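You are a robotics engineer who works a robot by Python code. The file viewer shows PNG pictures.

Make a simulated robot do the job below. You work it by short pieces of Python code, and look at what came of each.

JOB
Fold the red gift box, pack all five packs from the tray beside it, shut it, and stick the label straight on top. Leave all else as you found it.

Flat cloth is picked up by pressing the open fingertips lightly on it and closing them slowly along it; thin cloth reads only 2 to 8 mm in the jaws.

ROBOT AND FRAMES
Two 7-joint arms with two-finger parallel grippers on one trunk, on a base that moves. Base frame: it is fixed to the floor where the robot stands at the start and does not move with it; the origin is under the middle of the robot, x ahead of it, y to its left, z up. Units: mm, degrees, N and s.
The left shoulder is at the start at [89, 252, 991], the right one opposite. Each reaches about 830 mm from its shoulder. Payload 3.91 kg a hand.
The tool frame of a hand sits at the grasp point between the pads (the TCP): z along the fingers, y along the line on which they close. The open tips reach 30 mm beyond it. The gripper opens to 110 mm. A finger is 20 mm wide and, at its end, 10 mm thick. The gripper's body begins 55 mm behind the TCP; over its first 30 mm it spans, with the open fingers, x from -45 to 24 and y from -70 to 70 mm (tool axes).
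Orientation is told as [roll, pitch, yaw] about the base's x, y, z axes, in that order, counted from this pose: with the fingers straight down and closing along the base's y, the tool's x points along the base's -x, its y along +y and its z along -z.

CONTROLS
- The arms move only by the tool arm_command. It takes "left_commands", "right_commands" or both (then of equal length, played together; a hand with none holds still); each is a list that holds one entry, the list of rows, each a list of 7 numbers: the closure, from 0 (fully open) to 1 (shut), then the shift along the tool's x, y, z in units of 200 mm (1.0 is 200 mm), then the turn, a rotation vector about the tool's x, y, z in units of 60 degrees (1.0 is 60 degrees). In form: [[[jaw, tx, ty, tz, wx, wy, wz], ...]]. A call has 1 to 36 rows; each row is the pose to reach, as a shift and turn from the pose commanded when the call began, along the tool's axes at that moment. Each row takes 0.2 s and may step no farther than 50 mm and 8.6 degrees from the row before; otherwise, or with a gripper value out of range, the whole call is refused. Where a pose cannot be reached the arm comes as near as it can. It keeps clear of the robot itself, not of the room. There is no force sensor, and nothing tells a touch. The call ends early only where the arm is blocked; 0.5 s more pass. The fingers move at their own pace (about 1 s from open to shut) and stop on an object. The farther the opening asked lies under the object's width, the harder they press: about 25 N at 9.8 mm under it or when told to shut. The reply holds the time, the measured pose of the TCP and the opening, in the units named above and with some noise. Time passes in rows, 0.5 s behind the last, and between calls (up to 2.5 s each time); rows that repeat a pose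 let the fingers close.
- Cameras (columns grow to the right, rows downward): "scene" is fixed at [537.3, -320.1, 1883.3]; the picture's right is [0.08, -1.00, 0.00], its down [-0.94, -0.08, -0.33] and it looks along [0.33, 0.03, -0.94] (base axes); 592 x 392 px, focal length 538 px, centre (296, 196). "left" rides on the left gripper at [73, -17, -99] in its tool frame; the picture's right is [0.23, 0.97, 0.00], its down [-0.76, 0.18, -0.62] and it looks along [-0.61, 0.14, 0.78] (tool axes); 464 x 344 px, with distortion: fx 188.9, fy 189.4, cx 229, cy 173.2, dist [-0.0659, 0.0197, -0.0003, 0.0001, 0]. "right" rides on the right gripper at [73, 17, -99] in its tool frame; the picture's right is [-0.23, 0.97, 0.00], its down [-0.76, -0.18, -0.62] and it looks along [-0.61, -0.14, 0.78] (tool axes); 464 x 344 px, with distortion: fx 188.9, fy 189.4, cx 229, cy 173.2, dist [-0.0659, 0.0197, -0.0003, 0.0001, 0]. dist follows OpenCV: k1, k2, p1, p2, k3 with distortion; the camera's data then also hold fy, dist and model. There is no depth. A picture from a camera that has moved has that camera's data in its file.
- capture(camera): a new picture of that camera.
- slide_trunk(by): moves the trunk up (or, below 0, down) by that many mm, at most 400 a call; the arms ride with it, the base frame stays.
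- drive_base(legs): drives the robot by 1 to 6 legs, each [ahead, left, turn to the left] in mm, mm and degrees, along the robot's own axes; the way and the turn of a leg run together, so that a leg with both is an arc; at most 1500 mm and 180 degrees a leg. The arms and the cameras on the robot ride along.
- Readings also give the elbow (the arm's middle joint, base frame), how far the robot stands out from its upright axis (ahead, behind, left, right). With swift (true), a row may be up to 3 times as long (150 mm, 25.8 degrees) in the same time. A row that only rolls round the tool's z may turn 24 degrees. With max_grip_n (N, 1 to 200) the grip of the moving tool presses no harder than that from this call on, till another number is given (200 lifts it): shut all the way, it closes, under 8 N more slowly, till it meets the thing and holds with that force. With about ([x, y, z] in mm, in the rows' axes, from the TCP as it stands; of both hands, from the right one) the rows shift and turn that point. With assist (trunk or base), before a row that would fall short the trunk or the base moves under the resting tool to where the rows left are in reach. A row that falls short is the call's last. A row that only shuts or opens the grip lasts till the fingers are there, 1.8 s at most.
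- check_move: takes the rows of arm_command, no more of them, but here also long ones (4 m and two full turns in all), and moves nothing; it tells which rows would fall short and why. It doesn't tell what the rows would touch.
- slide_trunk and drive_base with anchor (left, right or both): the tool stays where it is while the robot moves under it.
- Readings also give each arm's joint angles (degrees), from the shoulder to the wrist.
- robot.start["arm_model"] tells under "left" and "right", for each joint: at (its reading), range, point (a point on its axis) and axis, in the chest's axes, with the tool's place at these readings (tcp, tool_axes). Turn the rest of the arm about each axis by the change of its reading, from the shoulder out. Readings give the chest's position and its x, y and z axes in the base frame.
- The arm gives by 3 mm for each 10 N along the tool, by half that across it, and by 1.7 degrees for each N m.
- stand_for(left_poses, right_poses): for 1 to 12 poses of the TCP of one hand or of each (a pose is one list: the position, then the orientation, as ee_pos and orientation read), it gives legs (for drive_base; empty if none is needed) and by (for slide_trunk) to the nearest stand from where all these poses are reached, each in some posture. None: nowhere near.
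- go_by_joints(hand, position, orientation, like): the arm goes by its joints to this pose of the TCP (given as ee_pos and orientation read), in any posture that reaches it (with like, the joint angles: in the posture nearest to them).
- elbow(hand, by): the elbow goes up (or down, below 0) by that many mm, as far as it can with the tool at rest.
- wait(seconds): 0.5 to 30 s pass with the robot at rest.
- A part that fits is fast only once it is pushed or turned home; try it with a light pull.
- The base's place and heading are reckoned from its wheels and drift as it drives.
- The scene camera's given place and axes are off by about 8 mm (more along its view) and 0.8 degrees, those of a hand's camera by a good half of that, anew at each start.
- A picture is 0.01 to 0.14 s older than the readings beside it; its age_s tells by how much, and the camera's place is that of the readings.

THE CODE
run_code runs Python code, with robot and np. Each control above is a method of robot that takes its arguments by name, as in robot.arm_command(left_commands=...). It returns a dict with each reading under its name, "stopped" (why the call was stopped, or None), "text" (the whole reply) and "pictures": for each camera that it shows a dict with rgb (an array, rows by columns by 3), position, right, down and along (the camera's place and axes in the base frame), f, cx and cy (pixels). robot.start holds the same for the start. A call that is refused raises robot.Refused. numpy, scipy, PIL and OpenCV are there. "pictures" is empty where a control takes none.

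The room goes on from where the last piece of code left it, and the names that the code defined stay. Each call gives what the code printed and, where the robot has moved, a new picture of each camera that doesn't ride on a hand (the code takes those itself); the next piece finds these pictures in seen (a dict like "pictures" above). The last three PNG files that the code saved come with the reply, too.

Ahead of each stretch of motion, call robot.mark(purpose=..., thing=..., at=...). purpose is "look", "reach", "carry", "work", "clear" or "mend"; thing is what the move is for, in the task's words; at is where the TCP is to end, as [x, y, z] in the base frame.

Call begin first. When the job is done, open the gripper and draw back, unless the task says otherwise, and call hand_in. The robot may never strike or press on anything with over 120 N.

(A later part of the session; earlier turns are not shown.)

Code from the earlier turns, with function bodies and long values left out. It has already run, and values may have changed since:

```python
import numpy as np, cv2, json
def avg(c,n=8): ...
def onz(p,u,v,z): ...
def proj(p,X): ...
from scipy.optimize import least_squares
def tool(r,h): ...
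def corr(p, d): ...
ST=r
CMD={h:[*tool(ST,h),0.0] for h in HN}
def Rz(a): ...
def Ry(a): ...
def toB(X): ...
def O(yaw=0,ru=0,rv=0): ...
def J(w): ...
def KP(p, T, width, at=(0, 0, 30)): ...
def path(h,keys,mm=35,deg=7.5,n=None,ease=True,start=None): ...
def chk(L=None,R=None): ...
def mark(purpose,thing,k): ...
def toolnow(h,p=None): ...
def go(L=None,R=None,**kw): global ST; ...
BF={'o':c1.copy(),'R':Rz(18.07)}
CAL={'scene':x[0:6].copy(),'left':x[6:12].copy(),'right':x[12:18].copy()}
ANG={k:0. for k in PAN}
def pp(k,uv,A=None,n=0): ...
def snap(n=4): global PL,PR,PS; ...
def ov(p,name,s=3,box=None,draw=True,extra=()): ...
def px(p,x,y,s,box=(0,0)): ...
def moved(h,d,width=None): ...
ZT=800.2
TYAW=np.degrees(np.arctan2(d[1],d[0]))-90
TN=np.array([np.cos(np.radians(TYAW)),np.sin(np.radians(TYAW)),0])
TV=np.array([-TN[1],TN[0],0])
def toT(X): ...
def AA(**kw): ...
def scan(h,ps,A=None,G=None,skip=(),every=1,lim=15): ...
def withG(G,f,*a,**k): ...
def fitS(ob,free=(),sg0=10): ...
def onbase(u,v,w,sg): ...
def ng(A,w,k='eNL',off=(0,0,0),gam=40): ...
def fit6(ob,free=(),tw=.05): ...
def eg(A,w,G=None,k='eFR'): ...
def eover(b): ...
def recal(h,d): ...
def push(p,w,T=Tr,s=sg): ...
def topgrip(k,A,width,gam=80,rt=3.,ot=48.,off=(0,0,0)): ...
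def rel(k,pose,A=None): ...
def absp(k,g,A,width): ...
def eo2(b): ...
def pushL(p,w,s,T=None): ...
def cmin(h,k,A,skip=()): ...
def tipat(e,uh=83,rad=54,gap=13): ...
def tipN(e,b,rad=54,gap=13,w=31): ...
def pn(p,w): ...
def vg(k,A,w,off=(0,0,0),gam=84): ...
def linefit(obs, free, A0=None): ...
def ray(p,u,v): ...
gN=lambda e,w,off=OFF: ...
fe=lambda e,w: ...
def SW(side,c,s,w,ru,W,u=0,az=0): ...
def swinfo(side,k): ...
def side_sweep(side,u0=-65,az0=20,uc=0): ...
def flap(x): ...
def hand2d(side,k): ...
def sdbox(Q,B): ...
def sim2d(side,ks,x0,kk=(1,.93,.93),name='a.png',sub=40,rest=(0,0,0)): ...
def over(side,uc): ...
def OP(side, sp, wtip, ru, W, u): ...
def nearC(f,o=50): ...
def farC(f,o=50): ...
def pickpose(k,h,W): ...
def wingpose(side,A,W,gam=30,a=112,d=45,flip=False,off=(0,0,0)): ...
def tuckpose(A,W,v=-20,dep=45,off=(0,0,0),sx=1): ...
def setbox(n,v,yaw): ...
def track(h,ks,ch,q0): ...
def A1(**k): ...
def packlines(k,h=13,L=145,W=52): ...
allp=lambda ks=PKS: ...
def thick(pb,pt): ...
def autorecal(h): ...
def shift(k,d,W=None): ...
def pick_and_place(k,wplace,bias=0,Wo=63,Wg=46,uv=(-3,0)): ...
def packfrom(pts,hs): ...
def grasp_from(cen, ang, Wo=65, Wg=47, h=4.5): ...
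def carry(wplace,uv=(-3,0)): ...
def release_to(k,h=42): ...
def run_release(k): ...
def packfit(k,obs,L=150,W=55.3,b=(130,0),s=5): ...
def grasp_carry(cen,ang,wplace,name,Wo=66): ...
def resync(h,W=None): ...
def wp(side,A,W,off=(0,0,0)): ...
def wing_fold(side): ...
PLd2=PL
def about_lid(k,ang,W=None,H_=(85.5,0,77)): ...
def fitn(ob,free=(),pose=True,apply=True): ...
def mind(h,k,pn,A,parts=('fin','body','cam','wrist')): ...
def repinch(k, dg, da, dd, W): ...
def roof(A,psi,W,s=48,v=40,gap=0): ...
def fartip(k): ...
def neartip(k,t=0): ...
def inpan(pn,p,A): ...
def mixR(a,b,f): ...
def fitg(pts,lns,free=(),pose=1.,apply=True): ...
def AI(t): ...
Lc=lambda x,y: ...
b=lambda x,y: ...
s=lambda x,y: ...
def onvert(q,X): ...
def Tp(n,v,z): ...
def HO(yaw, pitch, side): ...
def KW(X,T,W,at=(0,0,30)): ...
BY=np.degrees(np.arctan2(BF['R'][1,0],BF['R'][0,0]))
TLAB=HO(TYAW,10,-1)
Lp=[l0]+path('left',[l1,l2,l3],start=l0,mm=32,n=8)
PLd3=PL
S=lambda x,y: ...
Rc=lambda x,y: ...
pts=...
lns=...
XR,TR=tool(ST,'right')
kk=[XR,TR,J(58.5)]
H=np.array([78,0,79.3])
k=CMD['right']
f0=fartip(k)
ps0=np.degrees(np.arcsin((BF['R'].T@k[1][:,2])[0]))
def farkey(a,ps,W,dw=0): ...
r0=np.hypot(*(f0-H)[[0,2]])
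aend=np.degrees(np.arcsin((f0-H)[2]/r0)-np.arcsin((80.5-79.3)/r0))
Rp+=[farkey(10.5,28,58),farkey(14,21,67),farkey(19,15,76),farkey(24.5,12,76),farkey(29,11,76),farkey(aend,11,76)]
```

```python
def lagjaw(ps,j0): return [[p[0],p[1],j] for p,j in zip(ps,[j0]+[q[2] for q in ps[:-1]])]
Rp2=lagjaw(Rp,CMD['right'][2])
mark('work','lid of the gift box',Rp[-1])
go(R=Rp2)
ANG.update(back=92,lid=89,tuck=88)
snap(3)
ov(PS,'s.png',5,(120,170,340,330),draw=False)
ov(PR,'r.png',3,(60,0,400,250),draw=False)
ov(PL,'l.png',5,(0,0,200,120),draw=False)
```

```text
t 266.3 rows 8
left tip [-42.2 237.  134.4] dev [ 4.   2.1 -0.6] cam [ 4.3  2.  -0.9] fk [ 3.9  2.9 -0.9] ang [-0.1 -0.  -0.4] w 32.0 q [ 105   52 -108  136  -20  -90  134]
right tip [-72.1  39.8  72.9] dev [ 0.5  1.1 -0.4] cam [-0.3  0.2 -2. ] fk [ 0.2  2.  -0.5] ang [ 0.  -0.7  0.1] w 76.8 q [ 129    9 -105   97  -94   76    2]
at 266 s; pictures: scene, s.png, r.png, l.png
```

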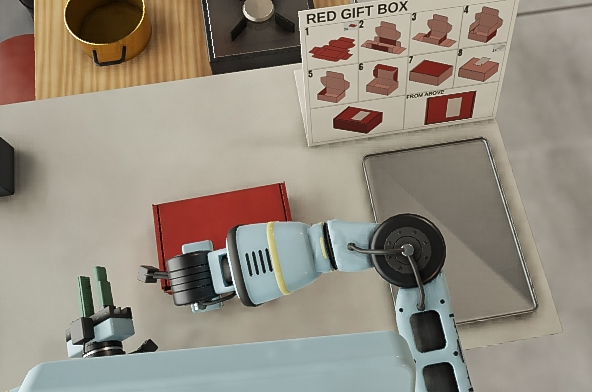

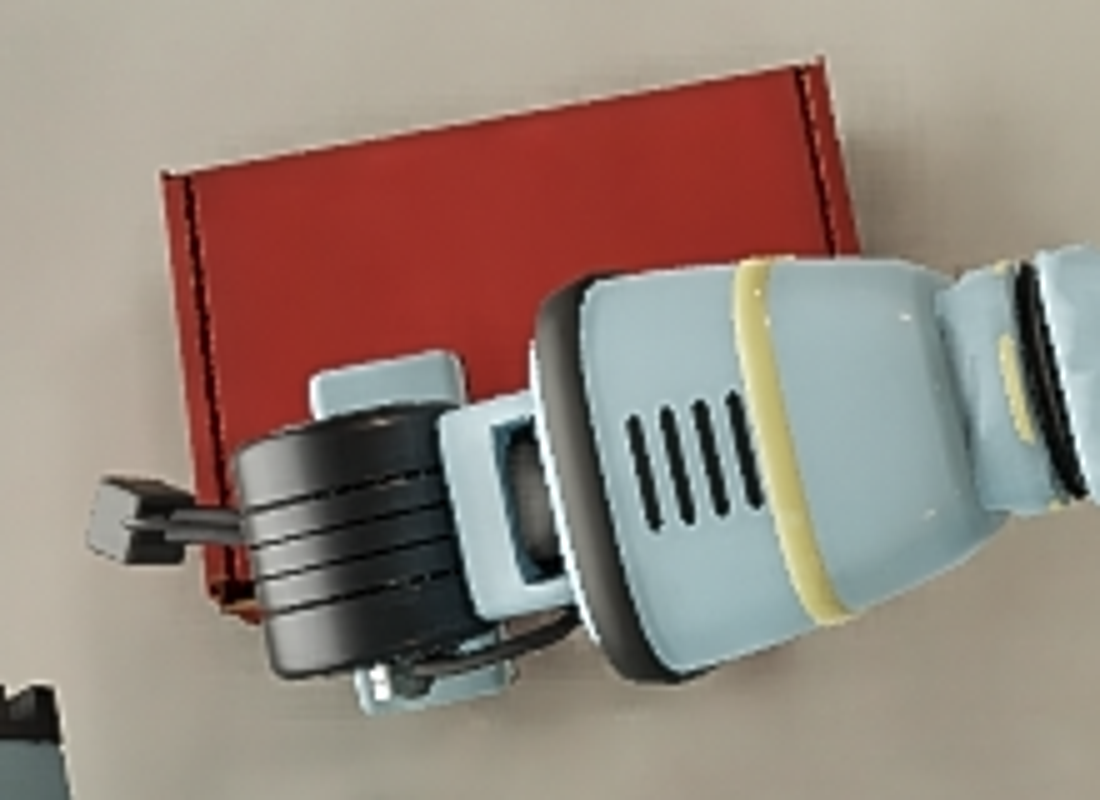

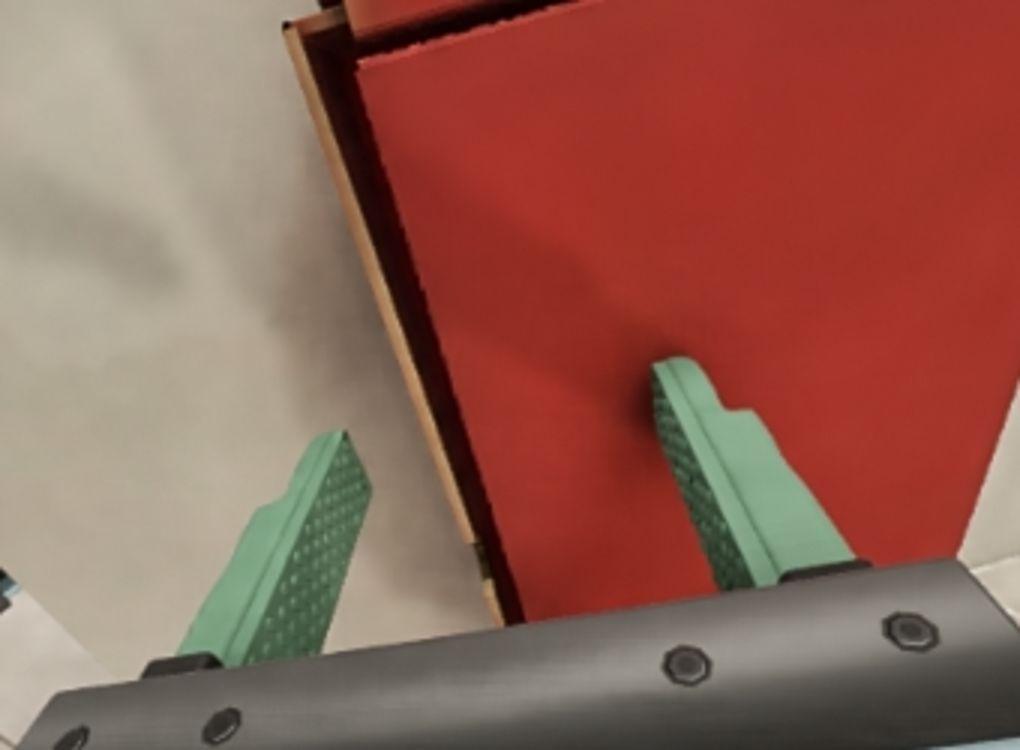

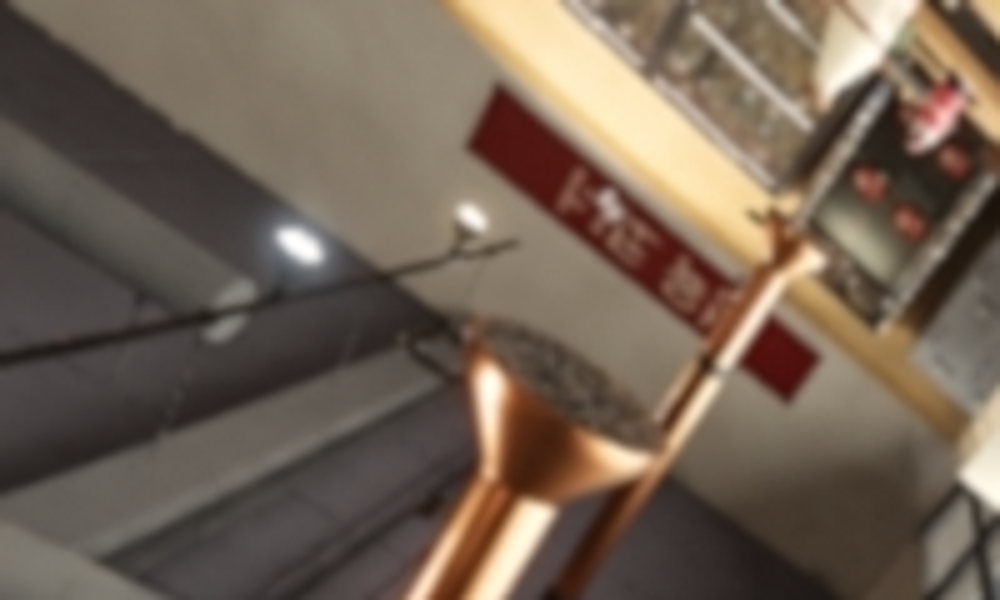

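```python
ov(PR,'r.png',8,(130,0,260,110),draw=False)
S=lambda x,y:px(PS,x,y,5,(120,170));Rc=lambda x,y:px(PR,x,y,3,(60,0))
pts=[('lid',(319,117.5),-2,Rc(358,60)),('front',(-160,124.3),-3,Rc(283,23)),('swR',(81.5,-208),-2,S(824,58)),('swL',(81.5,208),-2,S(162,172)),('swL',(-81.5,208),-2,S(210,597))]
lns=[('lid',(319,-100),(319,100),-2,Rc(*p)) for p in((425,290),(525,615))]+[('lid',(161,-100),(161,100),-3,Rc(*p)) for p in((1018,385),(957,555))]+[('front',(-160,-100),(-160,100),-1.5,Rc(*p)) for p in((385,300),(465,535))]+[('lid',(161,-100),(161,100),-3,S(*p)) for p in((300,154),(700,82))]+[('lid',(161,117.5),(319,117.5),-2,Rc(590,0))]
fitg(pts,lns,('front','back','lid'))
XR,TR=tool(ST,'right');kk=[XR,TR,J(76.5)]
print(inpan('lid',fartip(kk),ANG)-[161,0,0],fartip(kk),pp('lid',(319,0),None,-3),pp('lid',(161,0),None,-3),pp('front',(-160,0)))
ov(PR,'r2.png',3,(60,0,400,250));ov(PS,'s.png',5,(120,170,340,330))
```

```text
moved [-1.7  0.1  0. ] turn -0.19 {'front': np.float64(86.6), 'back': np.float64(92.2), 'lid': np.float64(91.7)} res [-0.2  0.5 -0.7  0.   1.5  0.3  0.3  0.1 -0.6 -0.5 -0.3  0.2 -2.  -1.5 -0.3 -0.8  0.4  1.2 -0.6]
[111.2  39.7  -8.7] [-33.1  39.7  80.7] [-79.4   0.   71.9] [78.3  0.  82.4] [-86.2   0.   78.4]
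at 266 s; pictures: r.png, r2.png, s.png
```

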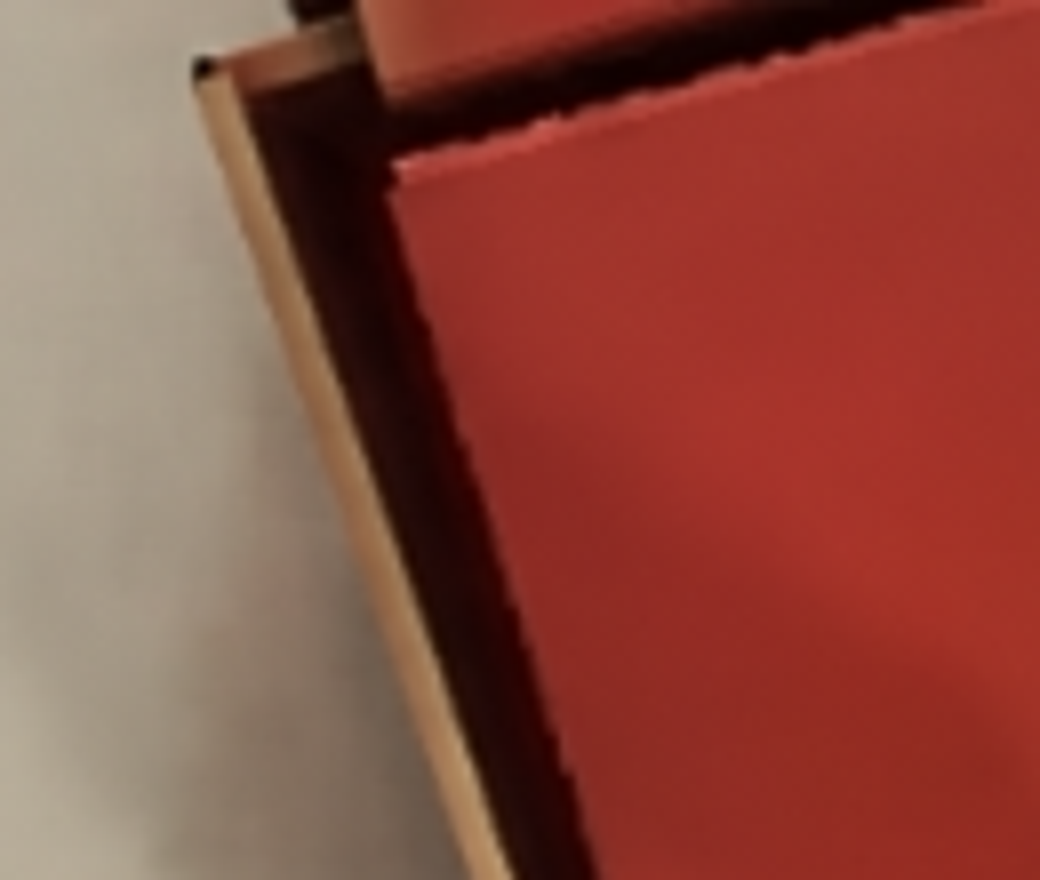

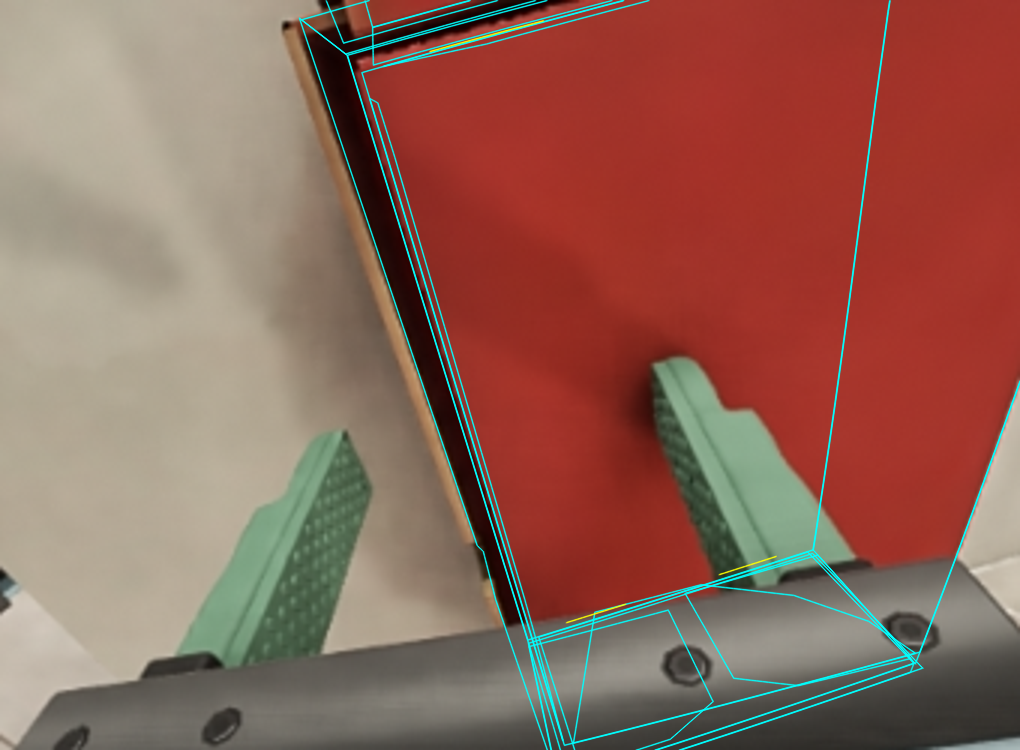

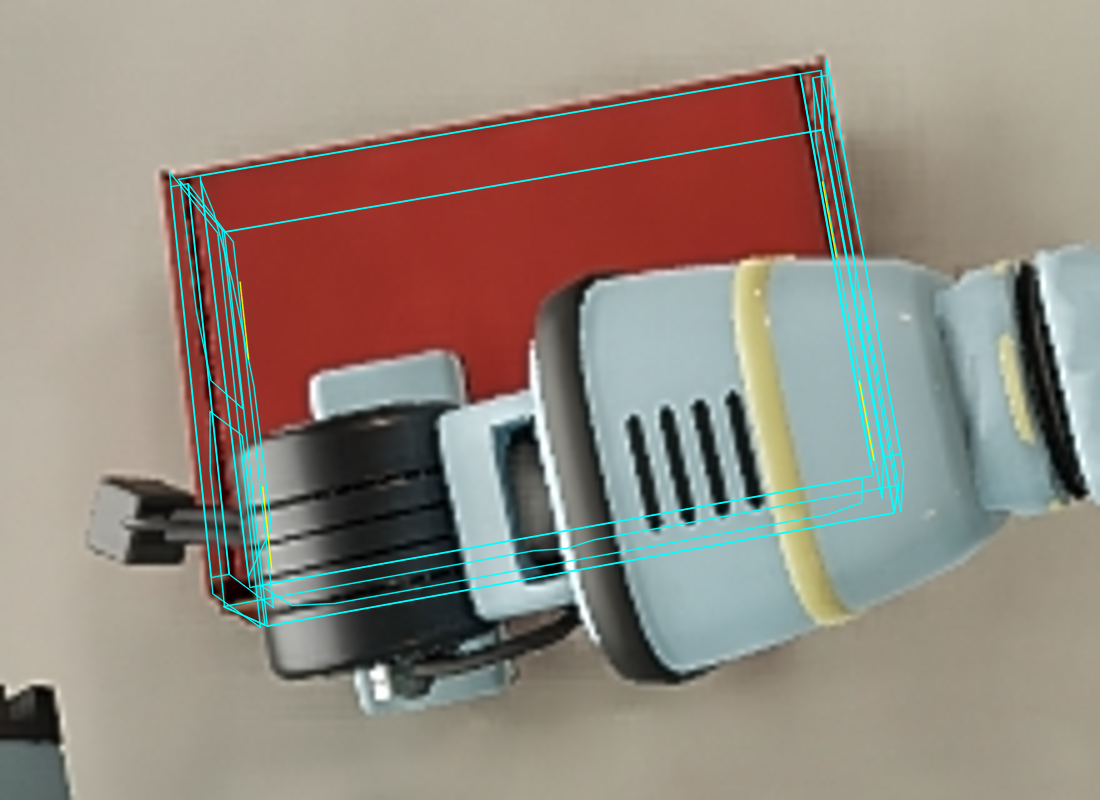

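```python
ANG.update(back=91.5,lid=90)
print(autorecal('left'))
kpre=KW(Tp(345,453,104),TLAB,40)
Lp=path('left',[kpre],deg=8,mm=35)
r1=moved('right',(0,-4,32),76)
r2=KP((25,-165,160),O(-90,0,-5),0)
Rp=path('right',[r1,r2],mm=32)
print(len(Lp),len(Rp));scan('left',Lp,ANG,every=3);scan('right',Rp,ANG,every=3);chk(Lp,Rp)
chk(L=[kpre,KW(Tp(445,453,80),TLAB,40),KW(Tp(380,400,150),TLAB,2),KP((-45,0,130),HO(BY,10,-1),2),KP((-45,0,99),HO(BY,10,-1),2),KP((-110,0,110),HO(BY,10,-1),2)])
```

```text
[ 4.1  2.4 -0.8]
10 10
l 0 {} q[ 91  55 -92 135 -22 -83 130] err0 mg9
l 3 {} q[ 55  61 -46 126 -17 -54 133] err0 mg18
l 6 {} q[ 39  50 -13 111   7 -32 118] err0 mg33
l 9 {} q[ 44  50 -11  95  35 -20 107] err0 mg49
r 0 {} q[ 128   11 -101   98  -94   79    1] err0 mg34
r 3 {} q[129  21 -98  99 -90  83  -8] err0 mg32
r 6 {} q[131  30 -98  96 -86  85 -21] err0 mg30
r 9 {} q[132  36 -98  90 -83  87 -33] err0 mg28
CHECK every row is in reach
CHECK every row is in reach
at 266 s; pictures: scene
```

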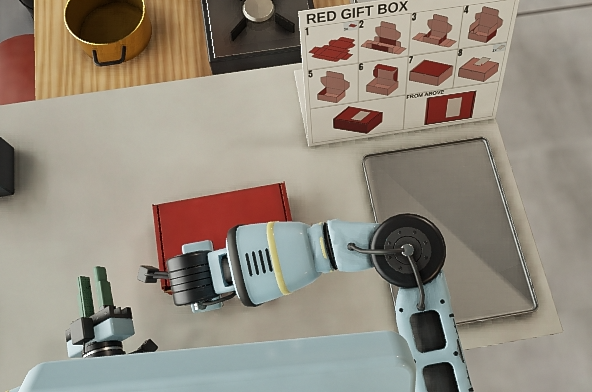

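```python
Lp=[[p[0],p[1],J(40)] for p in Lp]
mark('reach','label',kpre)
go(Lp,Rp)
print(autorecal('left'),autorecal('right'))
snap(4)
ov(PS,'s.png',5,(120,170,340,330),draw=False)
ov(PL,'l.png',3,draw=False)
ov(PR,'r.png',2,draw=False)
```

```text
t 268.9 rows 10
left tip [ 77.3 488.  100.9] dev [ 1.1 -0.6 -0.1] cam [ 1.6 -0.  -1.7] fk [ 1.3 -2.6  0.8] ang [-0.1 -0.1 -0.5] w 39.8 q [ 59  66 -42  94 -11 -14 172]
right tip [  26.9 -163.9  159.4] dev [ 1.7  1.2 -0.6] cam [ 1.3  0.4 -2.5] fk [ 0.9 -0.2  0.1] ang [-0.2 -0.5  0.2] w 0.0 q [ 135   35 -102   90  -82   84  -33]
[ 1.3 -1.1 -0.3] [ 1.3  0.5 -1. ]
at 269 s; pictures: scene, s.png, l.png, r.png
```

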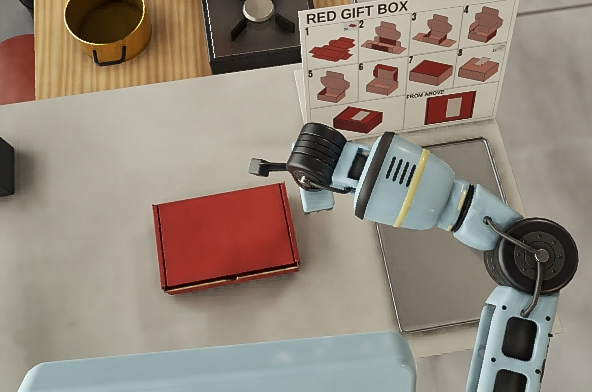

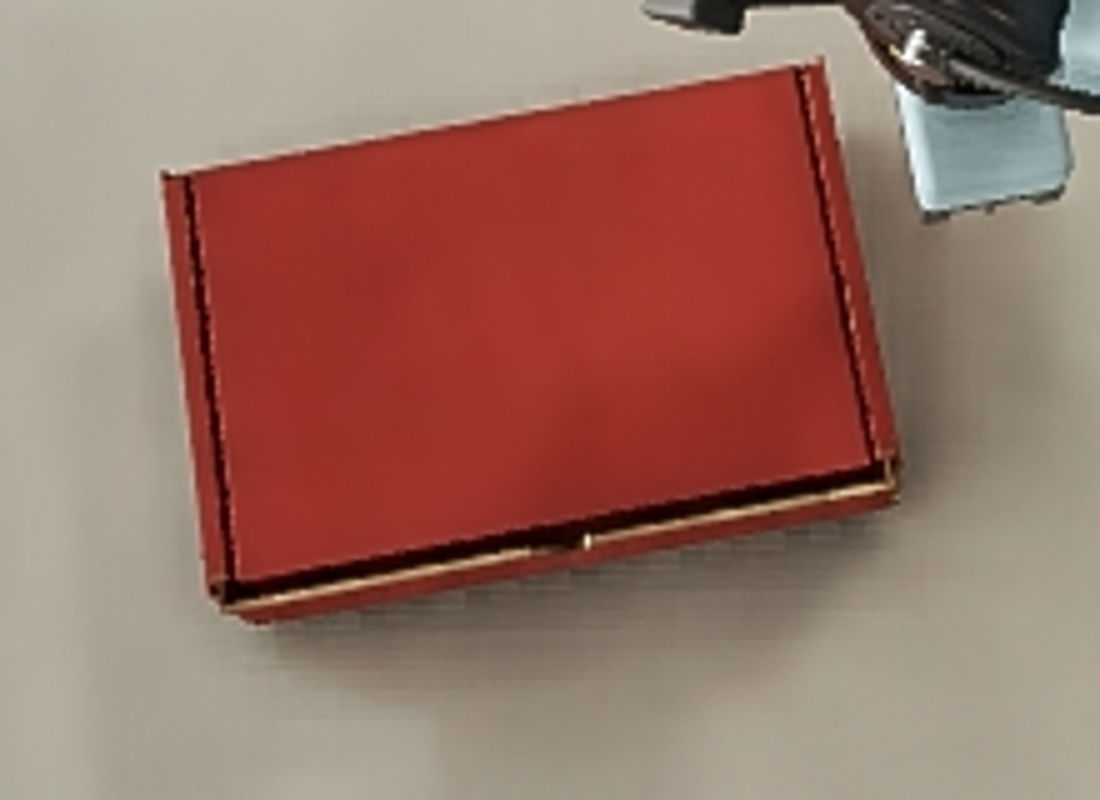

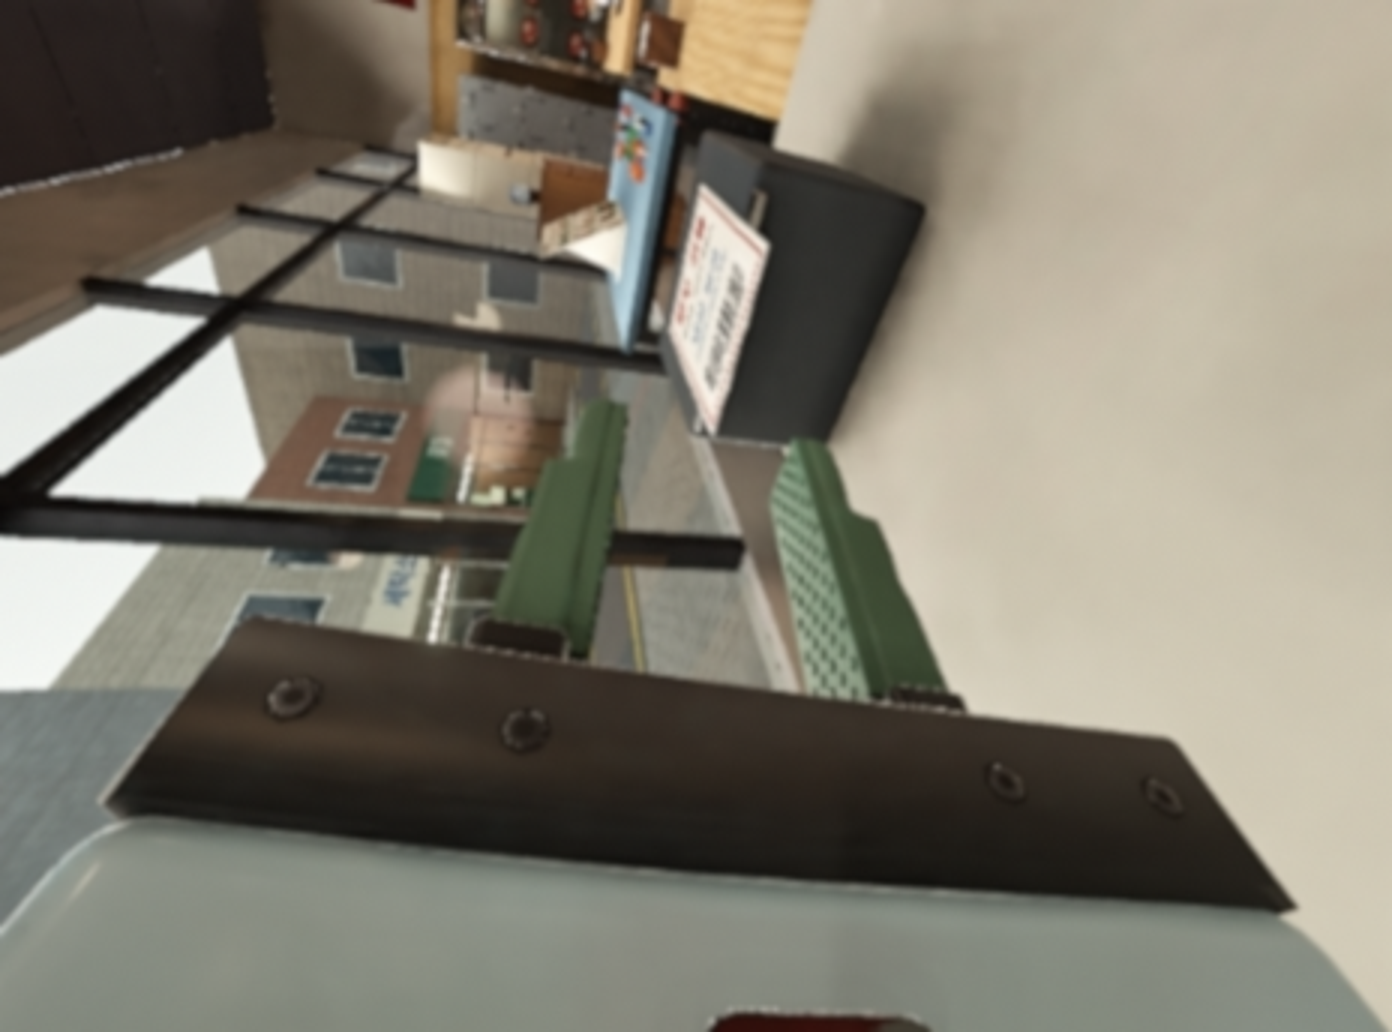

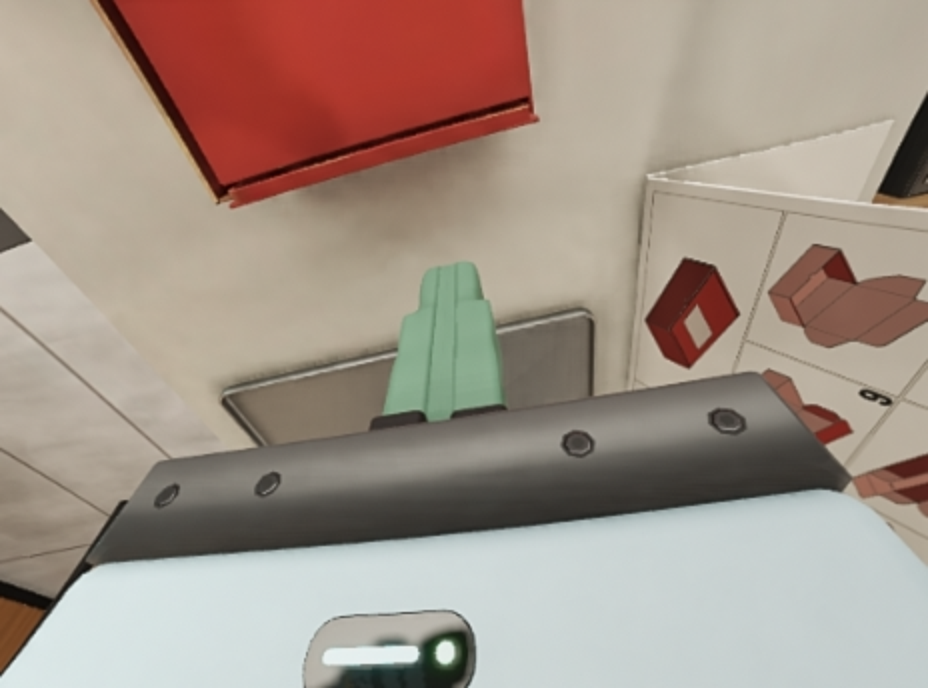

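```python
PLd4=corr(avg('left',8),CAL['left'])
ov(PLd4,'l.png',9,(205,35,320,155),draw=False)
ov(PLd3,'a.png',10,(265,75,355,165),draw=False)
ov(PR,'r.png',5,(30,0,290,130),draw=False)
```

```text
at 269 s; pictures: l.png, a.png, r.png
```

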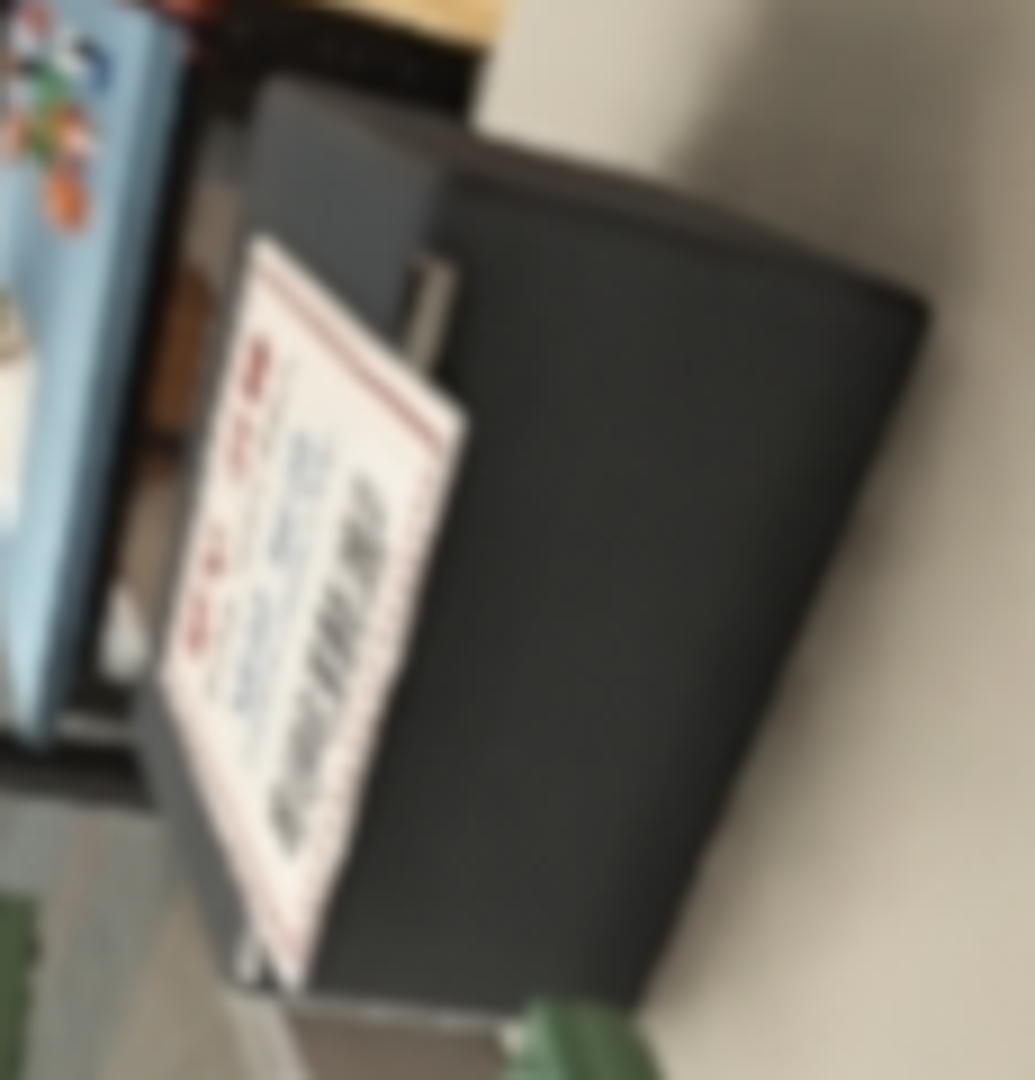

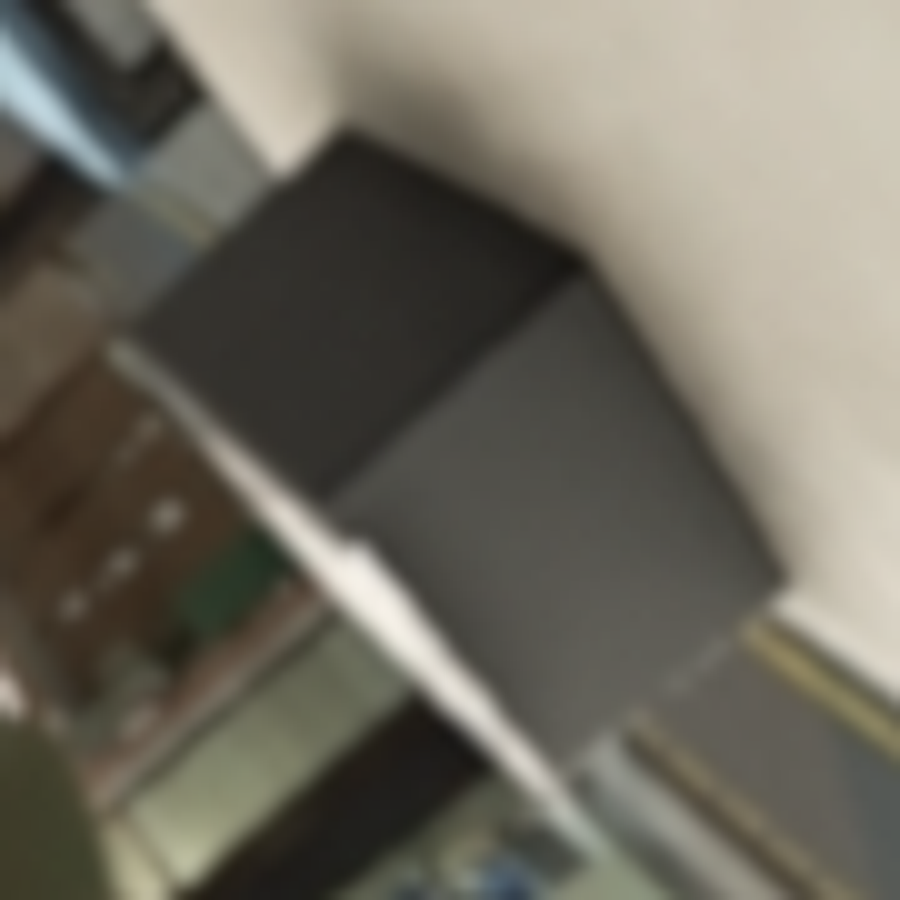

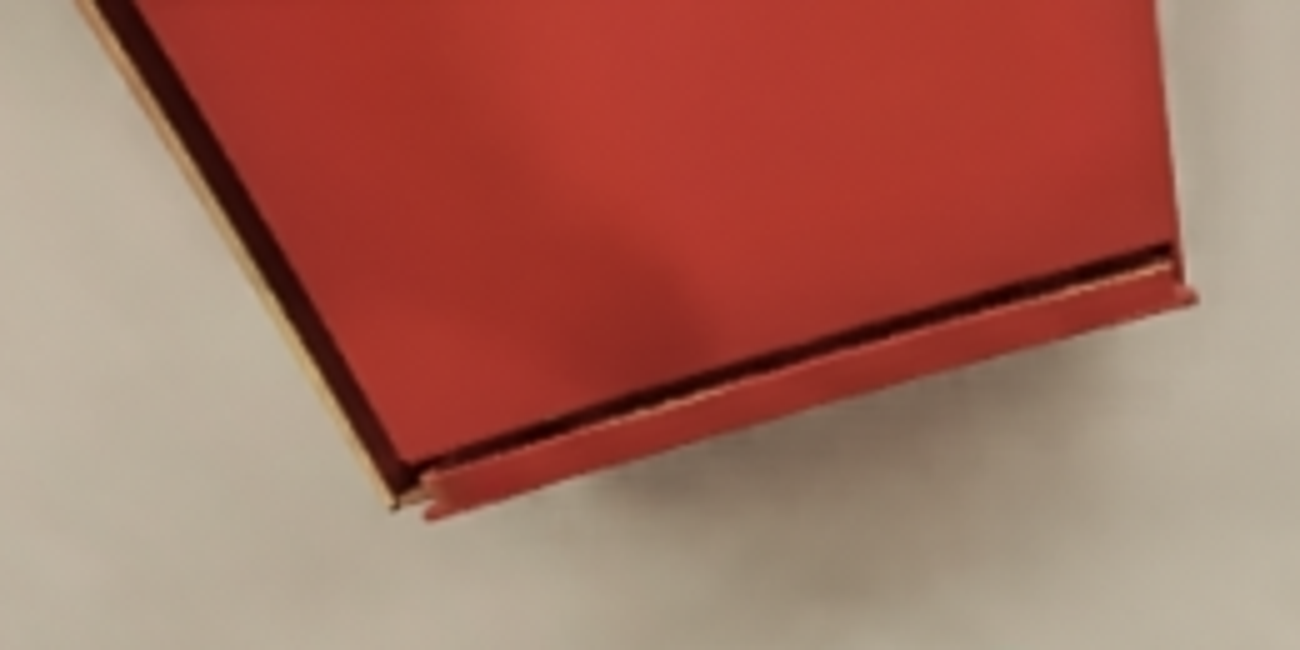

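```python
d4=lambda x,y:px(PLd4,x,y,9,(205,35));d3=lambda x,y:px(PLd3,x,y,10,(265,75));b=lambda x,y:px(PLd2,x,y,8,(280,150));s=lambda x,y:px(PS,x,y,10,(0,110))
def model(x):
    n0,n1,v0,v1,h,a,c,va,vb,z,yw=x;R=Rz(yw);o=np.array([n0,453,0])
    P=dict(NRb=(n0,v0,0),NLb=(n0,v1,0),FRb=(n1,v0,0),NRt=(n0,v0,h),NLt=(n0,v1,h),FRt=(n1,v0,h),FLt=(n1,v1,h),nr=(a,va,z),nl=(a,vb,z),fr=(c,va,z),fl=(c,vb,z))
    return {k:Tp(*(o+R@(np.array(p)-o))) for k,p in P.items()}
OB=[('NRb',d4(937,303)),('NLb',d4(637,1030)),('NRt',d4(452,165)),('FRt',d4(268,75)),('NLt',d4(228,990)),('FLt',d4(135,715)),('nr',d4(470,415)),('nl',d4(295,1000)),('fr',d4(257,232)),('fl',d4(160,678)),
('NRb',d3(583,248)),('NLb',d3(795,583)),('FRb',d3(345,123)),('FRt',d3(112,340)),('NRt',d3(315,505)),('nl',d3(600,850)),
('NRb',b(403,157)),('FRb',b(175,318)),('NLb',b(648,255)),('NRt',b(472,357)),('nr',b(622,320)),('nl',b(797,385)),('fl',b(470,532)),('fr',b(310,485)),('NRb',s(145,850)),('FRb',s(145,382))]
def res(x,ob): M=model(x);return np.ravel([proj(q[0],M[k])[0]-q[1:] for k,q in ob])
so=least_squares(res,[455,563,392,512,70,423,543,413,493,71,0],args=(OB,),loss='soft_l1');print(so.x.round(1));print(so.fun.round(1).reshape(-1,2).tolist())
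LX=so.x
for k,q in OB[6:10]: print(k,[toT(onz(*q,ZT+z)).round(1) for z in (70,72)])
print(toT(PLd4['position']))
```

```text
[457.6 563.2 393.9 508.9  72.3 423.6 540.2 414.9 491.5  73.1  -0.1]
[[1.2, -0.1], [-0.3, 0.1], [-0.5, -0.4], [0.6, -0.1], [-0.1, -0.7], [0.2, 0.3], [-0.2, -0.1], [-0.0, 0.2], [0.9, 0.1], [0.8, 0.0], [1.1, 0.6], [0.1, 0.5], [0.3, -0.0], [1.3, -0.2], [-0.1, 0.1], [-0.9, -1.8], [0.1, -0.4], [-0.7, -0.9], [0.0, -0.5], [-0.2, 0.2], [0.9, 0.6], [0.8, 0.5], [0.1, 0.0], [-0.5, 0.2], [-0.9, -1.5], [-0.8, -0.8]]
nr [array([431.5, 416.4,  70. ]), array([426.1, 415.4,  72. ])]
nl [array([432.3, 496.1,  70. ]), array([426.9, 493.1,  72. ])]
fr [array([560. , 417.1,  70. ]), array([551.2, 416.1,  72. ])]
fl [array([560.2, 498.7,  70. ]), array([551.4, 495.6,  72. ])]
[229.7 381.5 144.9]
at 269 s; pictures: none, as the robot has not moved
```

```python
T6=HO(TYAW,6,-1)
kg=KW(Tp(443,453.2,82.5),T6,40)
km=KW(Tp(395,453.2,85),T6,40)
Lp=path('left',[km,kg],mm=28)
chk(L=Lp)
up=KW(Tp(405,450,128),T6,0)
mid=KW(Tp(300,250,160),HO(BY,8,-1),0)
ab=KP((-42,0,130),HO(BY,10,-1),0)
Lc2=path('left',[up,mid,ab,KP((-42,0,99),HO(BY,10,-1),0),KP((-105,0,110),HO(BY,10,-1),0)],start=kg,mm=40)
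print(len(Lp),len(Lc2));r=chk(L=Lp+Lc2);print([k for k in r.keys()])
scan('left',Lp+Lc2,ANG,every=3,lim=25)
print(ST['left_elbow'],toT(ST['left_elbow']))
```

```text
CHECK every row is in reach
5 19
CHECK every row is in reach
['stopped', 'text', 'every row is in reach', 'pictures']
l 0 {} q[ 50  55 -24  91  19 -14 130] err0 mg42
l 2 {'body-table': 19} q[ 58  47 -27  77  30  -7 112] err0 mg60
l 3 {'body-table': 18} q[ 65  45 -33  70  35  -5 108] err0 mg64
l 4 {'body-table': 17} q[ 68  44 -36  66  39  -3 105] err0 mg64
l 6 {} q[ 59  46 -22  80  39 -14 101] err0 mg64
l 9 {} q[ 45  30  -3 105  21 -36 101] err0 mg39
l 12 {} q[ 39  14  -4 124   6 -51 101] err0 mg20
l 15 {} q[ 36   3 -18 128 -16 -56 106] err0 mg16
l 16 {'body-front': 15, 'body-lid': 25, 'body-eNL': 19, 'body-swL': 20} q[ 36   1 -25 128 -24 -57 111] err0 mg16
l 17 {'body-front': 22} q[ 36   0 -31 127 -31 -60 116] err0 mg17
l 18 {} q[ 37  -2 -38 125 -38 -62 121] err0 mg19
l 21 {'fin-front': 10, 'fin-lid': 8, 'fin-tuck': 12} q[ 36  -5 -50 116 -52 -64 134] err0 mg18
l 22 {'fin-front': 19, 'fin-lid': 21, 'fin-tuck': 22} q[ 32  -4 -53 122 -55 -66 132] err0 mg19
l 23 {} q[ 29  -4 -55 124 -57 -67 131] err0 mg19
[228.6, 245.7, 991.1] [-170.3  504.6  190.9]
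at 269 s; pictures: scene
```

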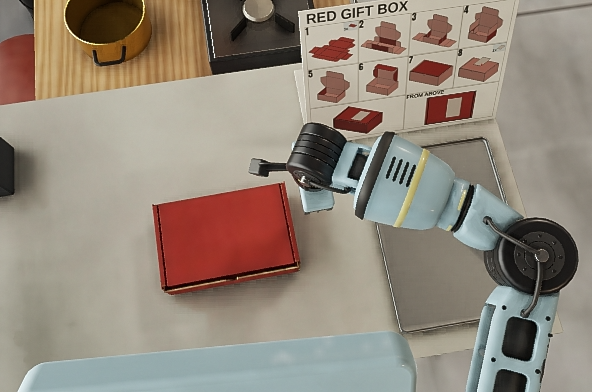

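```python
mark('reach','label',kg)
go(L=Lp)
snap(4)
def LB(X): return toB(X)
M=model(LX);ex=[(LB(M[a]),LB(M[b_])) for a,b_ in (('nr','nl'),('nl','fl'),('fl','fr'),('fr','nr'),('NRb','NLb'),('NRb','NRt'))]
ov(PL,'l.png',4,(120,0,400,260),draw=False,extra=ex)
X,T=tool(ST,'left');print(toT(X+30*T[:,2]),toT(CMD['left'][0]+30*CMD['left'][1][:,2]))
```

```text
t 270.4 rows 5
left tip [170.4 486.9  83.8] dev [-3.8 -0.7  4.2] cam [-2.8 -1.2  3.4] fk [-4.5  0.   3.5] ang [ 0.2 -0.2 -0.3] w 39.8 q [ 69  46 -41  67  -6  -3 154]
right tip [  26.6 -164.1  159.7] dev [0.3 0.5 0.7] cam [ 0.4  0.4 -1.6] fk [-0.6  0.8  1.2] ang [-0.2 -0.   0.2] w 0.0 q [ 134   35 -102   89  -81   84  -33]
[439.2 452.3  86.8] [443.  453.2  82.5]
at 270 s; pictures: scene, l.png
```

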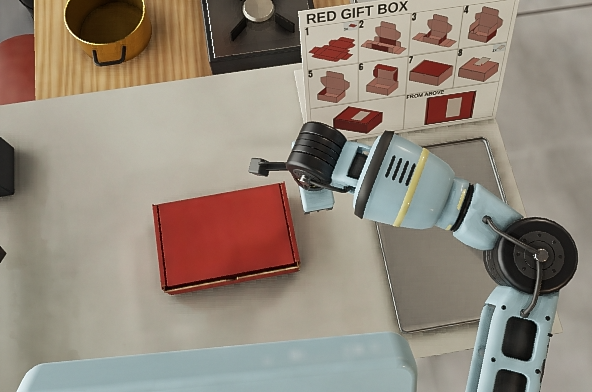

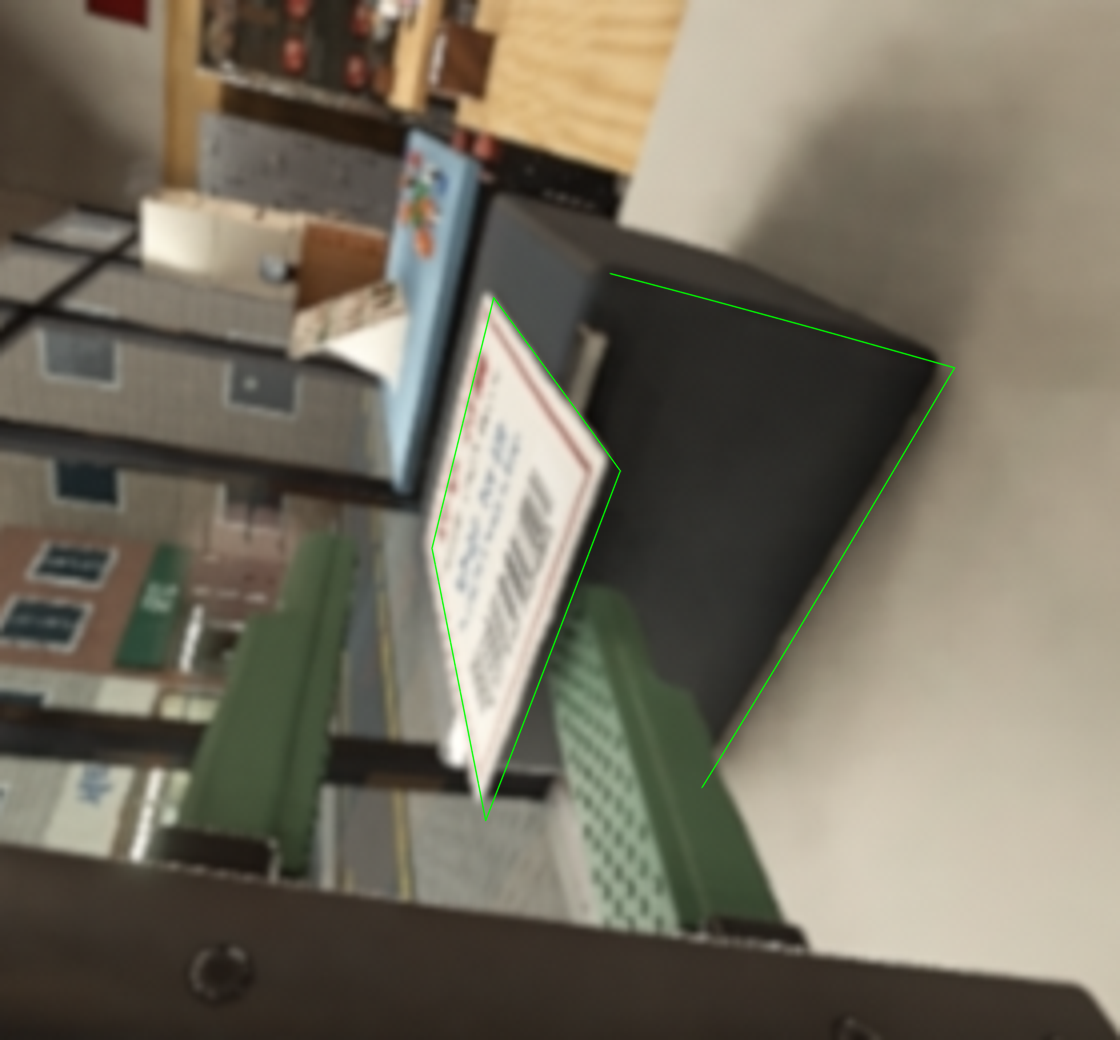

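```python
PLd5=PL;d5=lambda x,y:px(PLd5,x,y,4,(120,0))
OB5=[('nr',d5(611,461)),('nl',d5(480,805)),('fr',d5(487,291)),('fl',d5(423,543)),('NRb',d5(940,357)),('NRt',d5(598,268)),('FRt',d5(500,193))]
so=least_squares(res,LX,args=(OB+OB5+OB5,),loss='soft_l1');print(so.x.round(1));print(so.fun.round(1).reshape(-1,2).tolist()[-7:])
# shift of the whole dispenser as this picture alone sees it
M=model(LX)
s2=least_squares(lambda d:np.ravel([proj(q[0],M[k]+TN*d[0]+TV*d[1]+[0,0,d[2]])[0]-q[1:] for k,q in OB5]),[0,0,0.]);print(s2.x,s2.fun.round(1))
X,T=toolnow('left',PL) if False else toolnow('left');print(toT(X+30*T[:,2]))
for i in range(3): print(toT(toolnow('left')[0]+30*T[:,2]))
```

```text
[460.5 563.6 393.7 510.3  73.2 425.3 540.2 414.2 490.4  74.3  -0.3]
[[-0.1, 0.1], [-0.1, 1.3], [0.7, 0.4], [1.5, 0.1], [1.5, 1.3], [0.7, -0.0], [-0.0, 1.1]]
[ 3.2 -0.4  1. ] [-0.7 -0.7 -0.3  0.5  0.3  0.3  1.2 -0.3  0.2  0.5  0.4 -0.6 -0.6  0.9]
[440.3 451.9  86. ]
[440.3 451.9  86. ]
[440.3 451.9  86. ]
[440.3 451.9  86. ]
at 270 s; pictures: none, as the robot has not moved
```

```python
k=shift(CMD['left'],TN*6+[0,0,-1.5])
mark('reach','label',k)
go(L=[k,k,[k[0],k[1],1.0]])
snap(4)
ov(PL,'l.png',4,(120,0,400,260),draw=False,extra=ex)
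ov(PS,'s.png',10,(0,110,60,220),draw=False)
X,T=tool(ST,'left');print(toT(X+30*T[:,2]))
```

```text
t 271.8 rows 3
left tip [176.7 488.2  81.4] dev [-3.4  0.7  3.3] cam [-1.9 -0.2  3. ] fk [-3.  -0.2  3.6] ang [ 0.2 -0.2 -0.3] w 0.0 q [ 71  45 -42  65  -6  -2 154]
right tip [  26.9 -164.2  159.5] dev [0.6 0.4 0.5] cam [ 0.7  0.3 -1.7] fk [-0.5  0.1  1.1] ang [-0.1 -0.   0.2] w 0.0 q [ 134   35 -102   89  -81   84  -33]
[445.6 453.7  84.4]
at 272 s; pictures: scene, l.png, s.png
```

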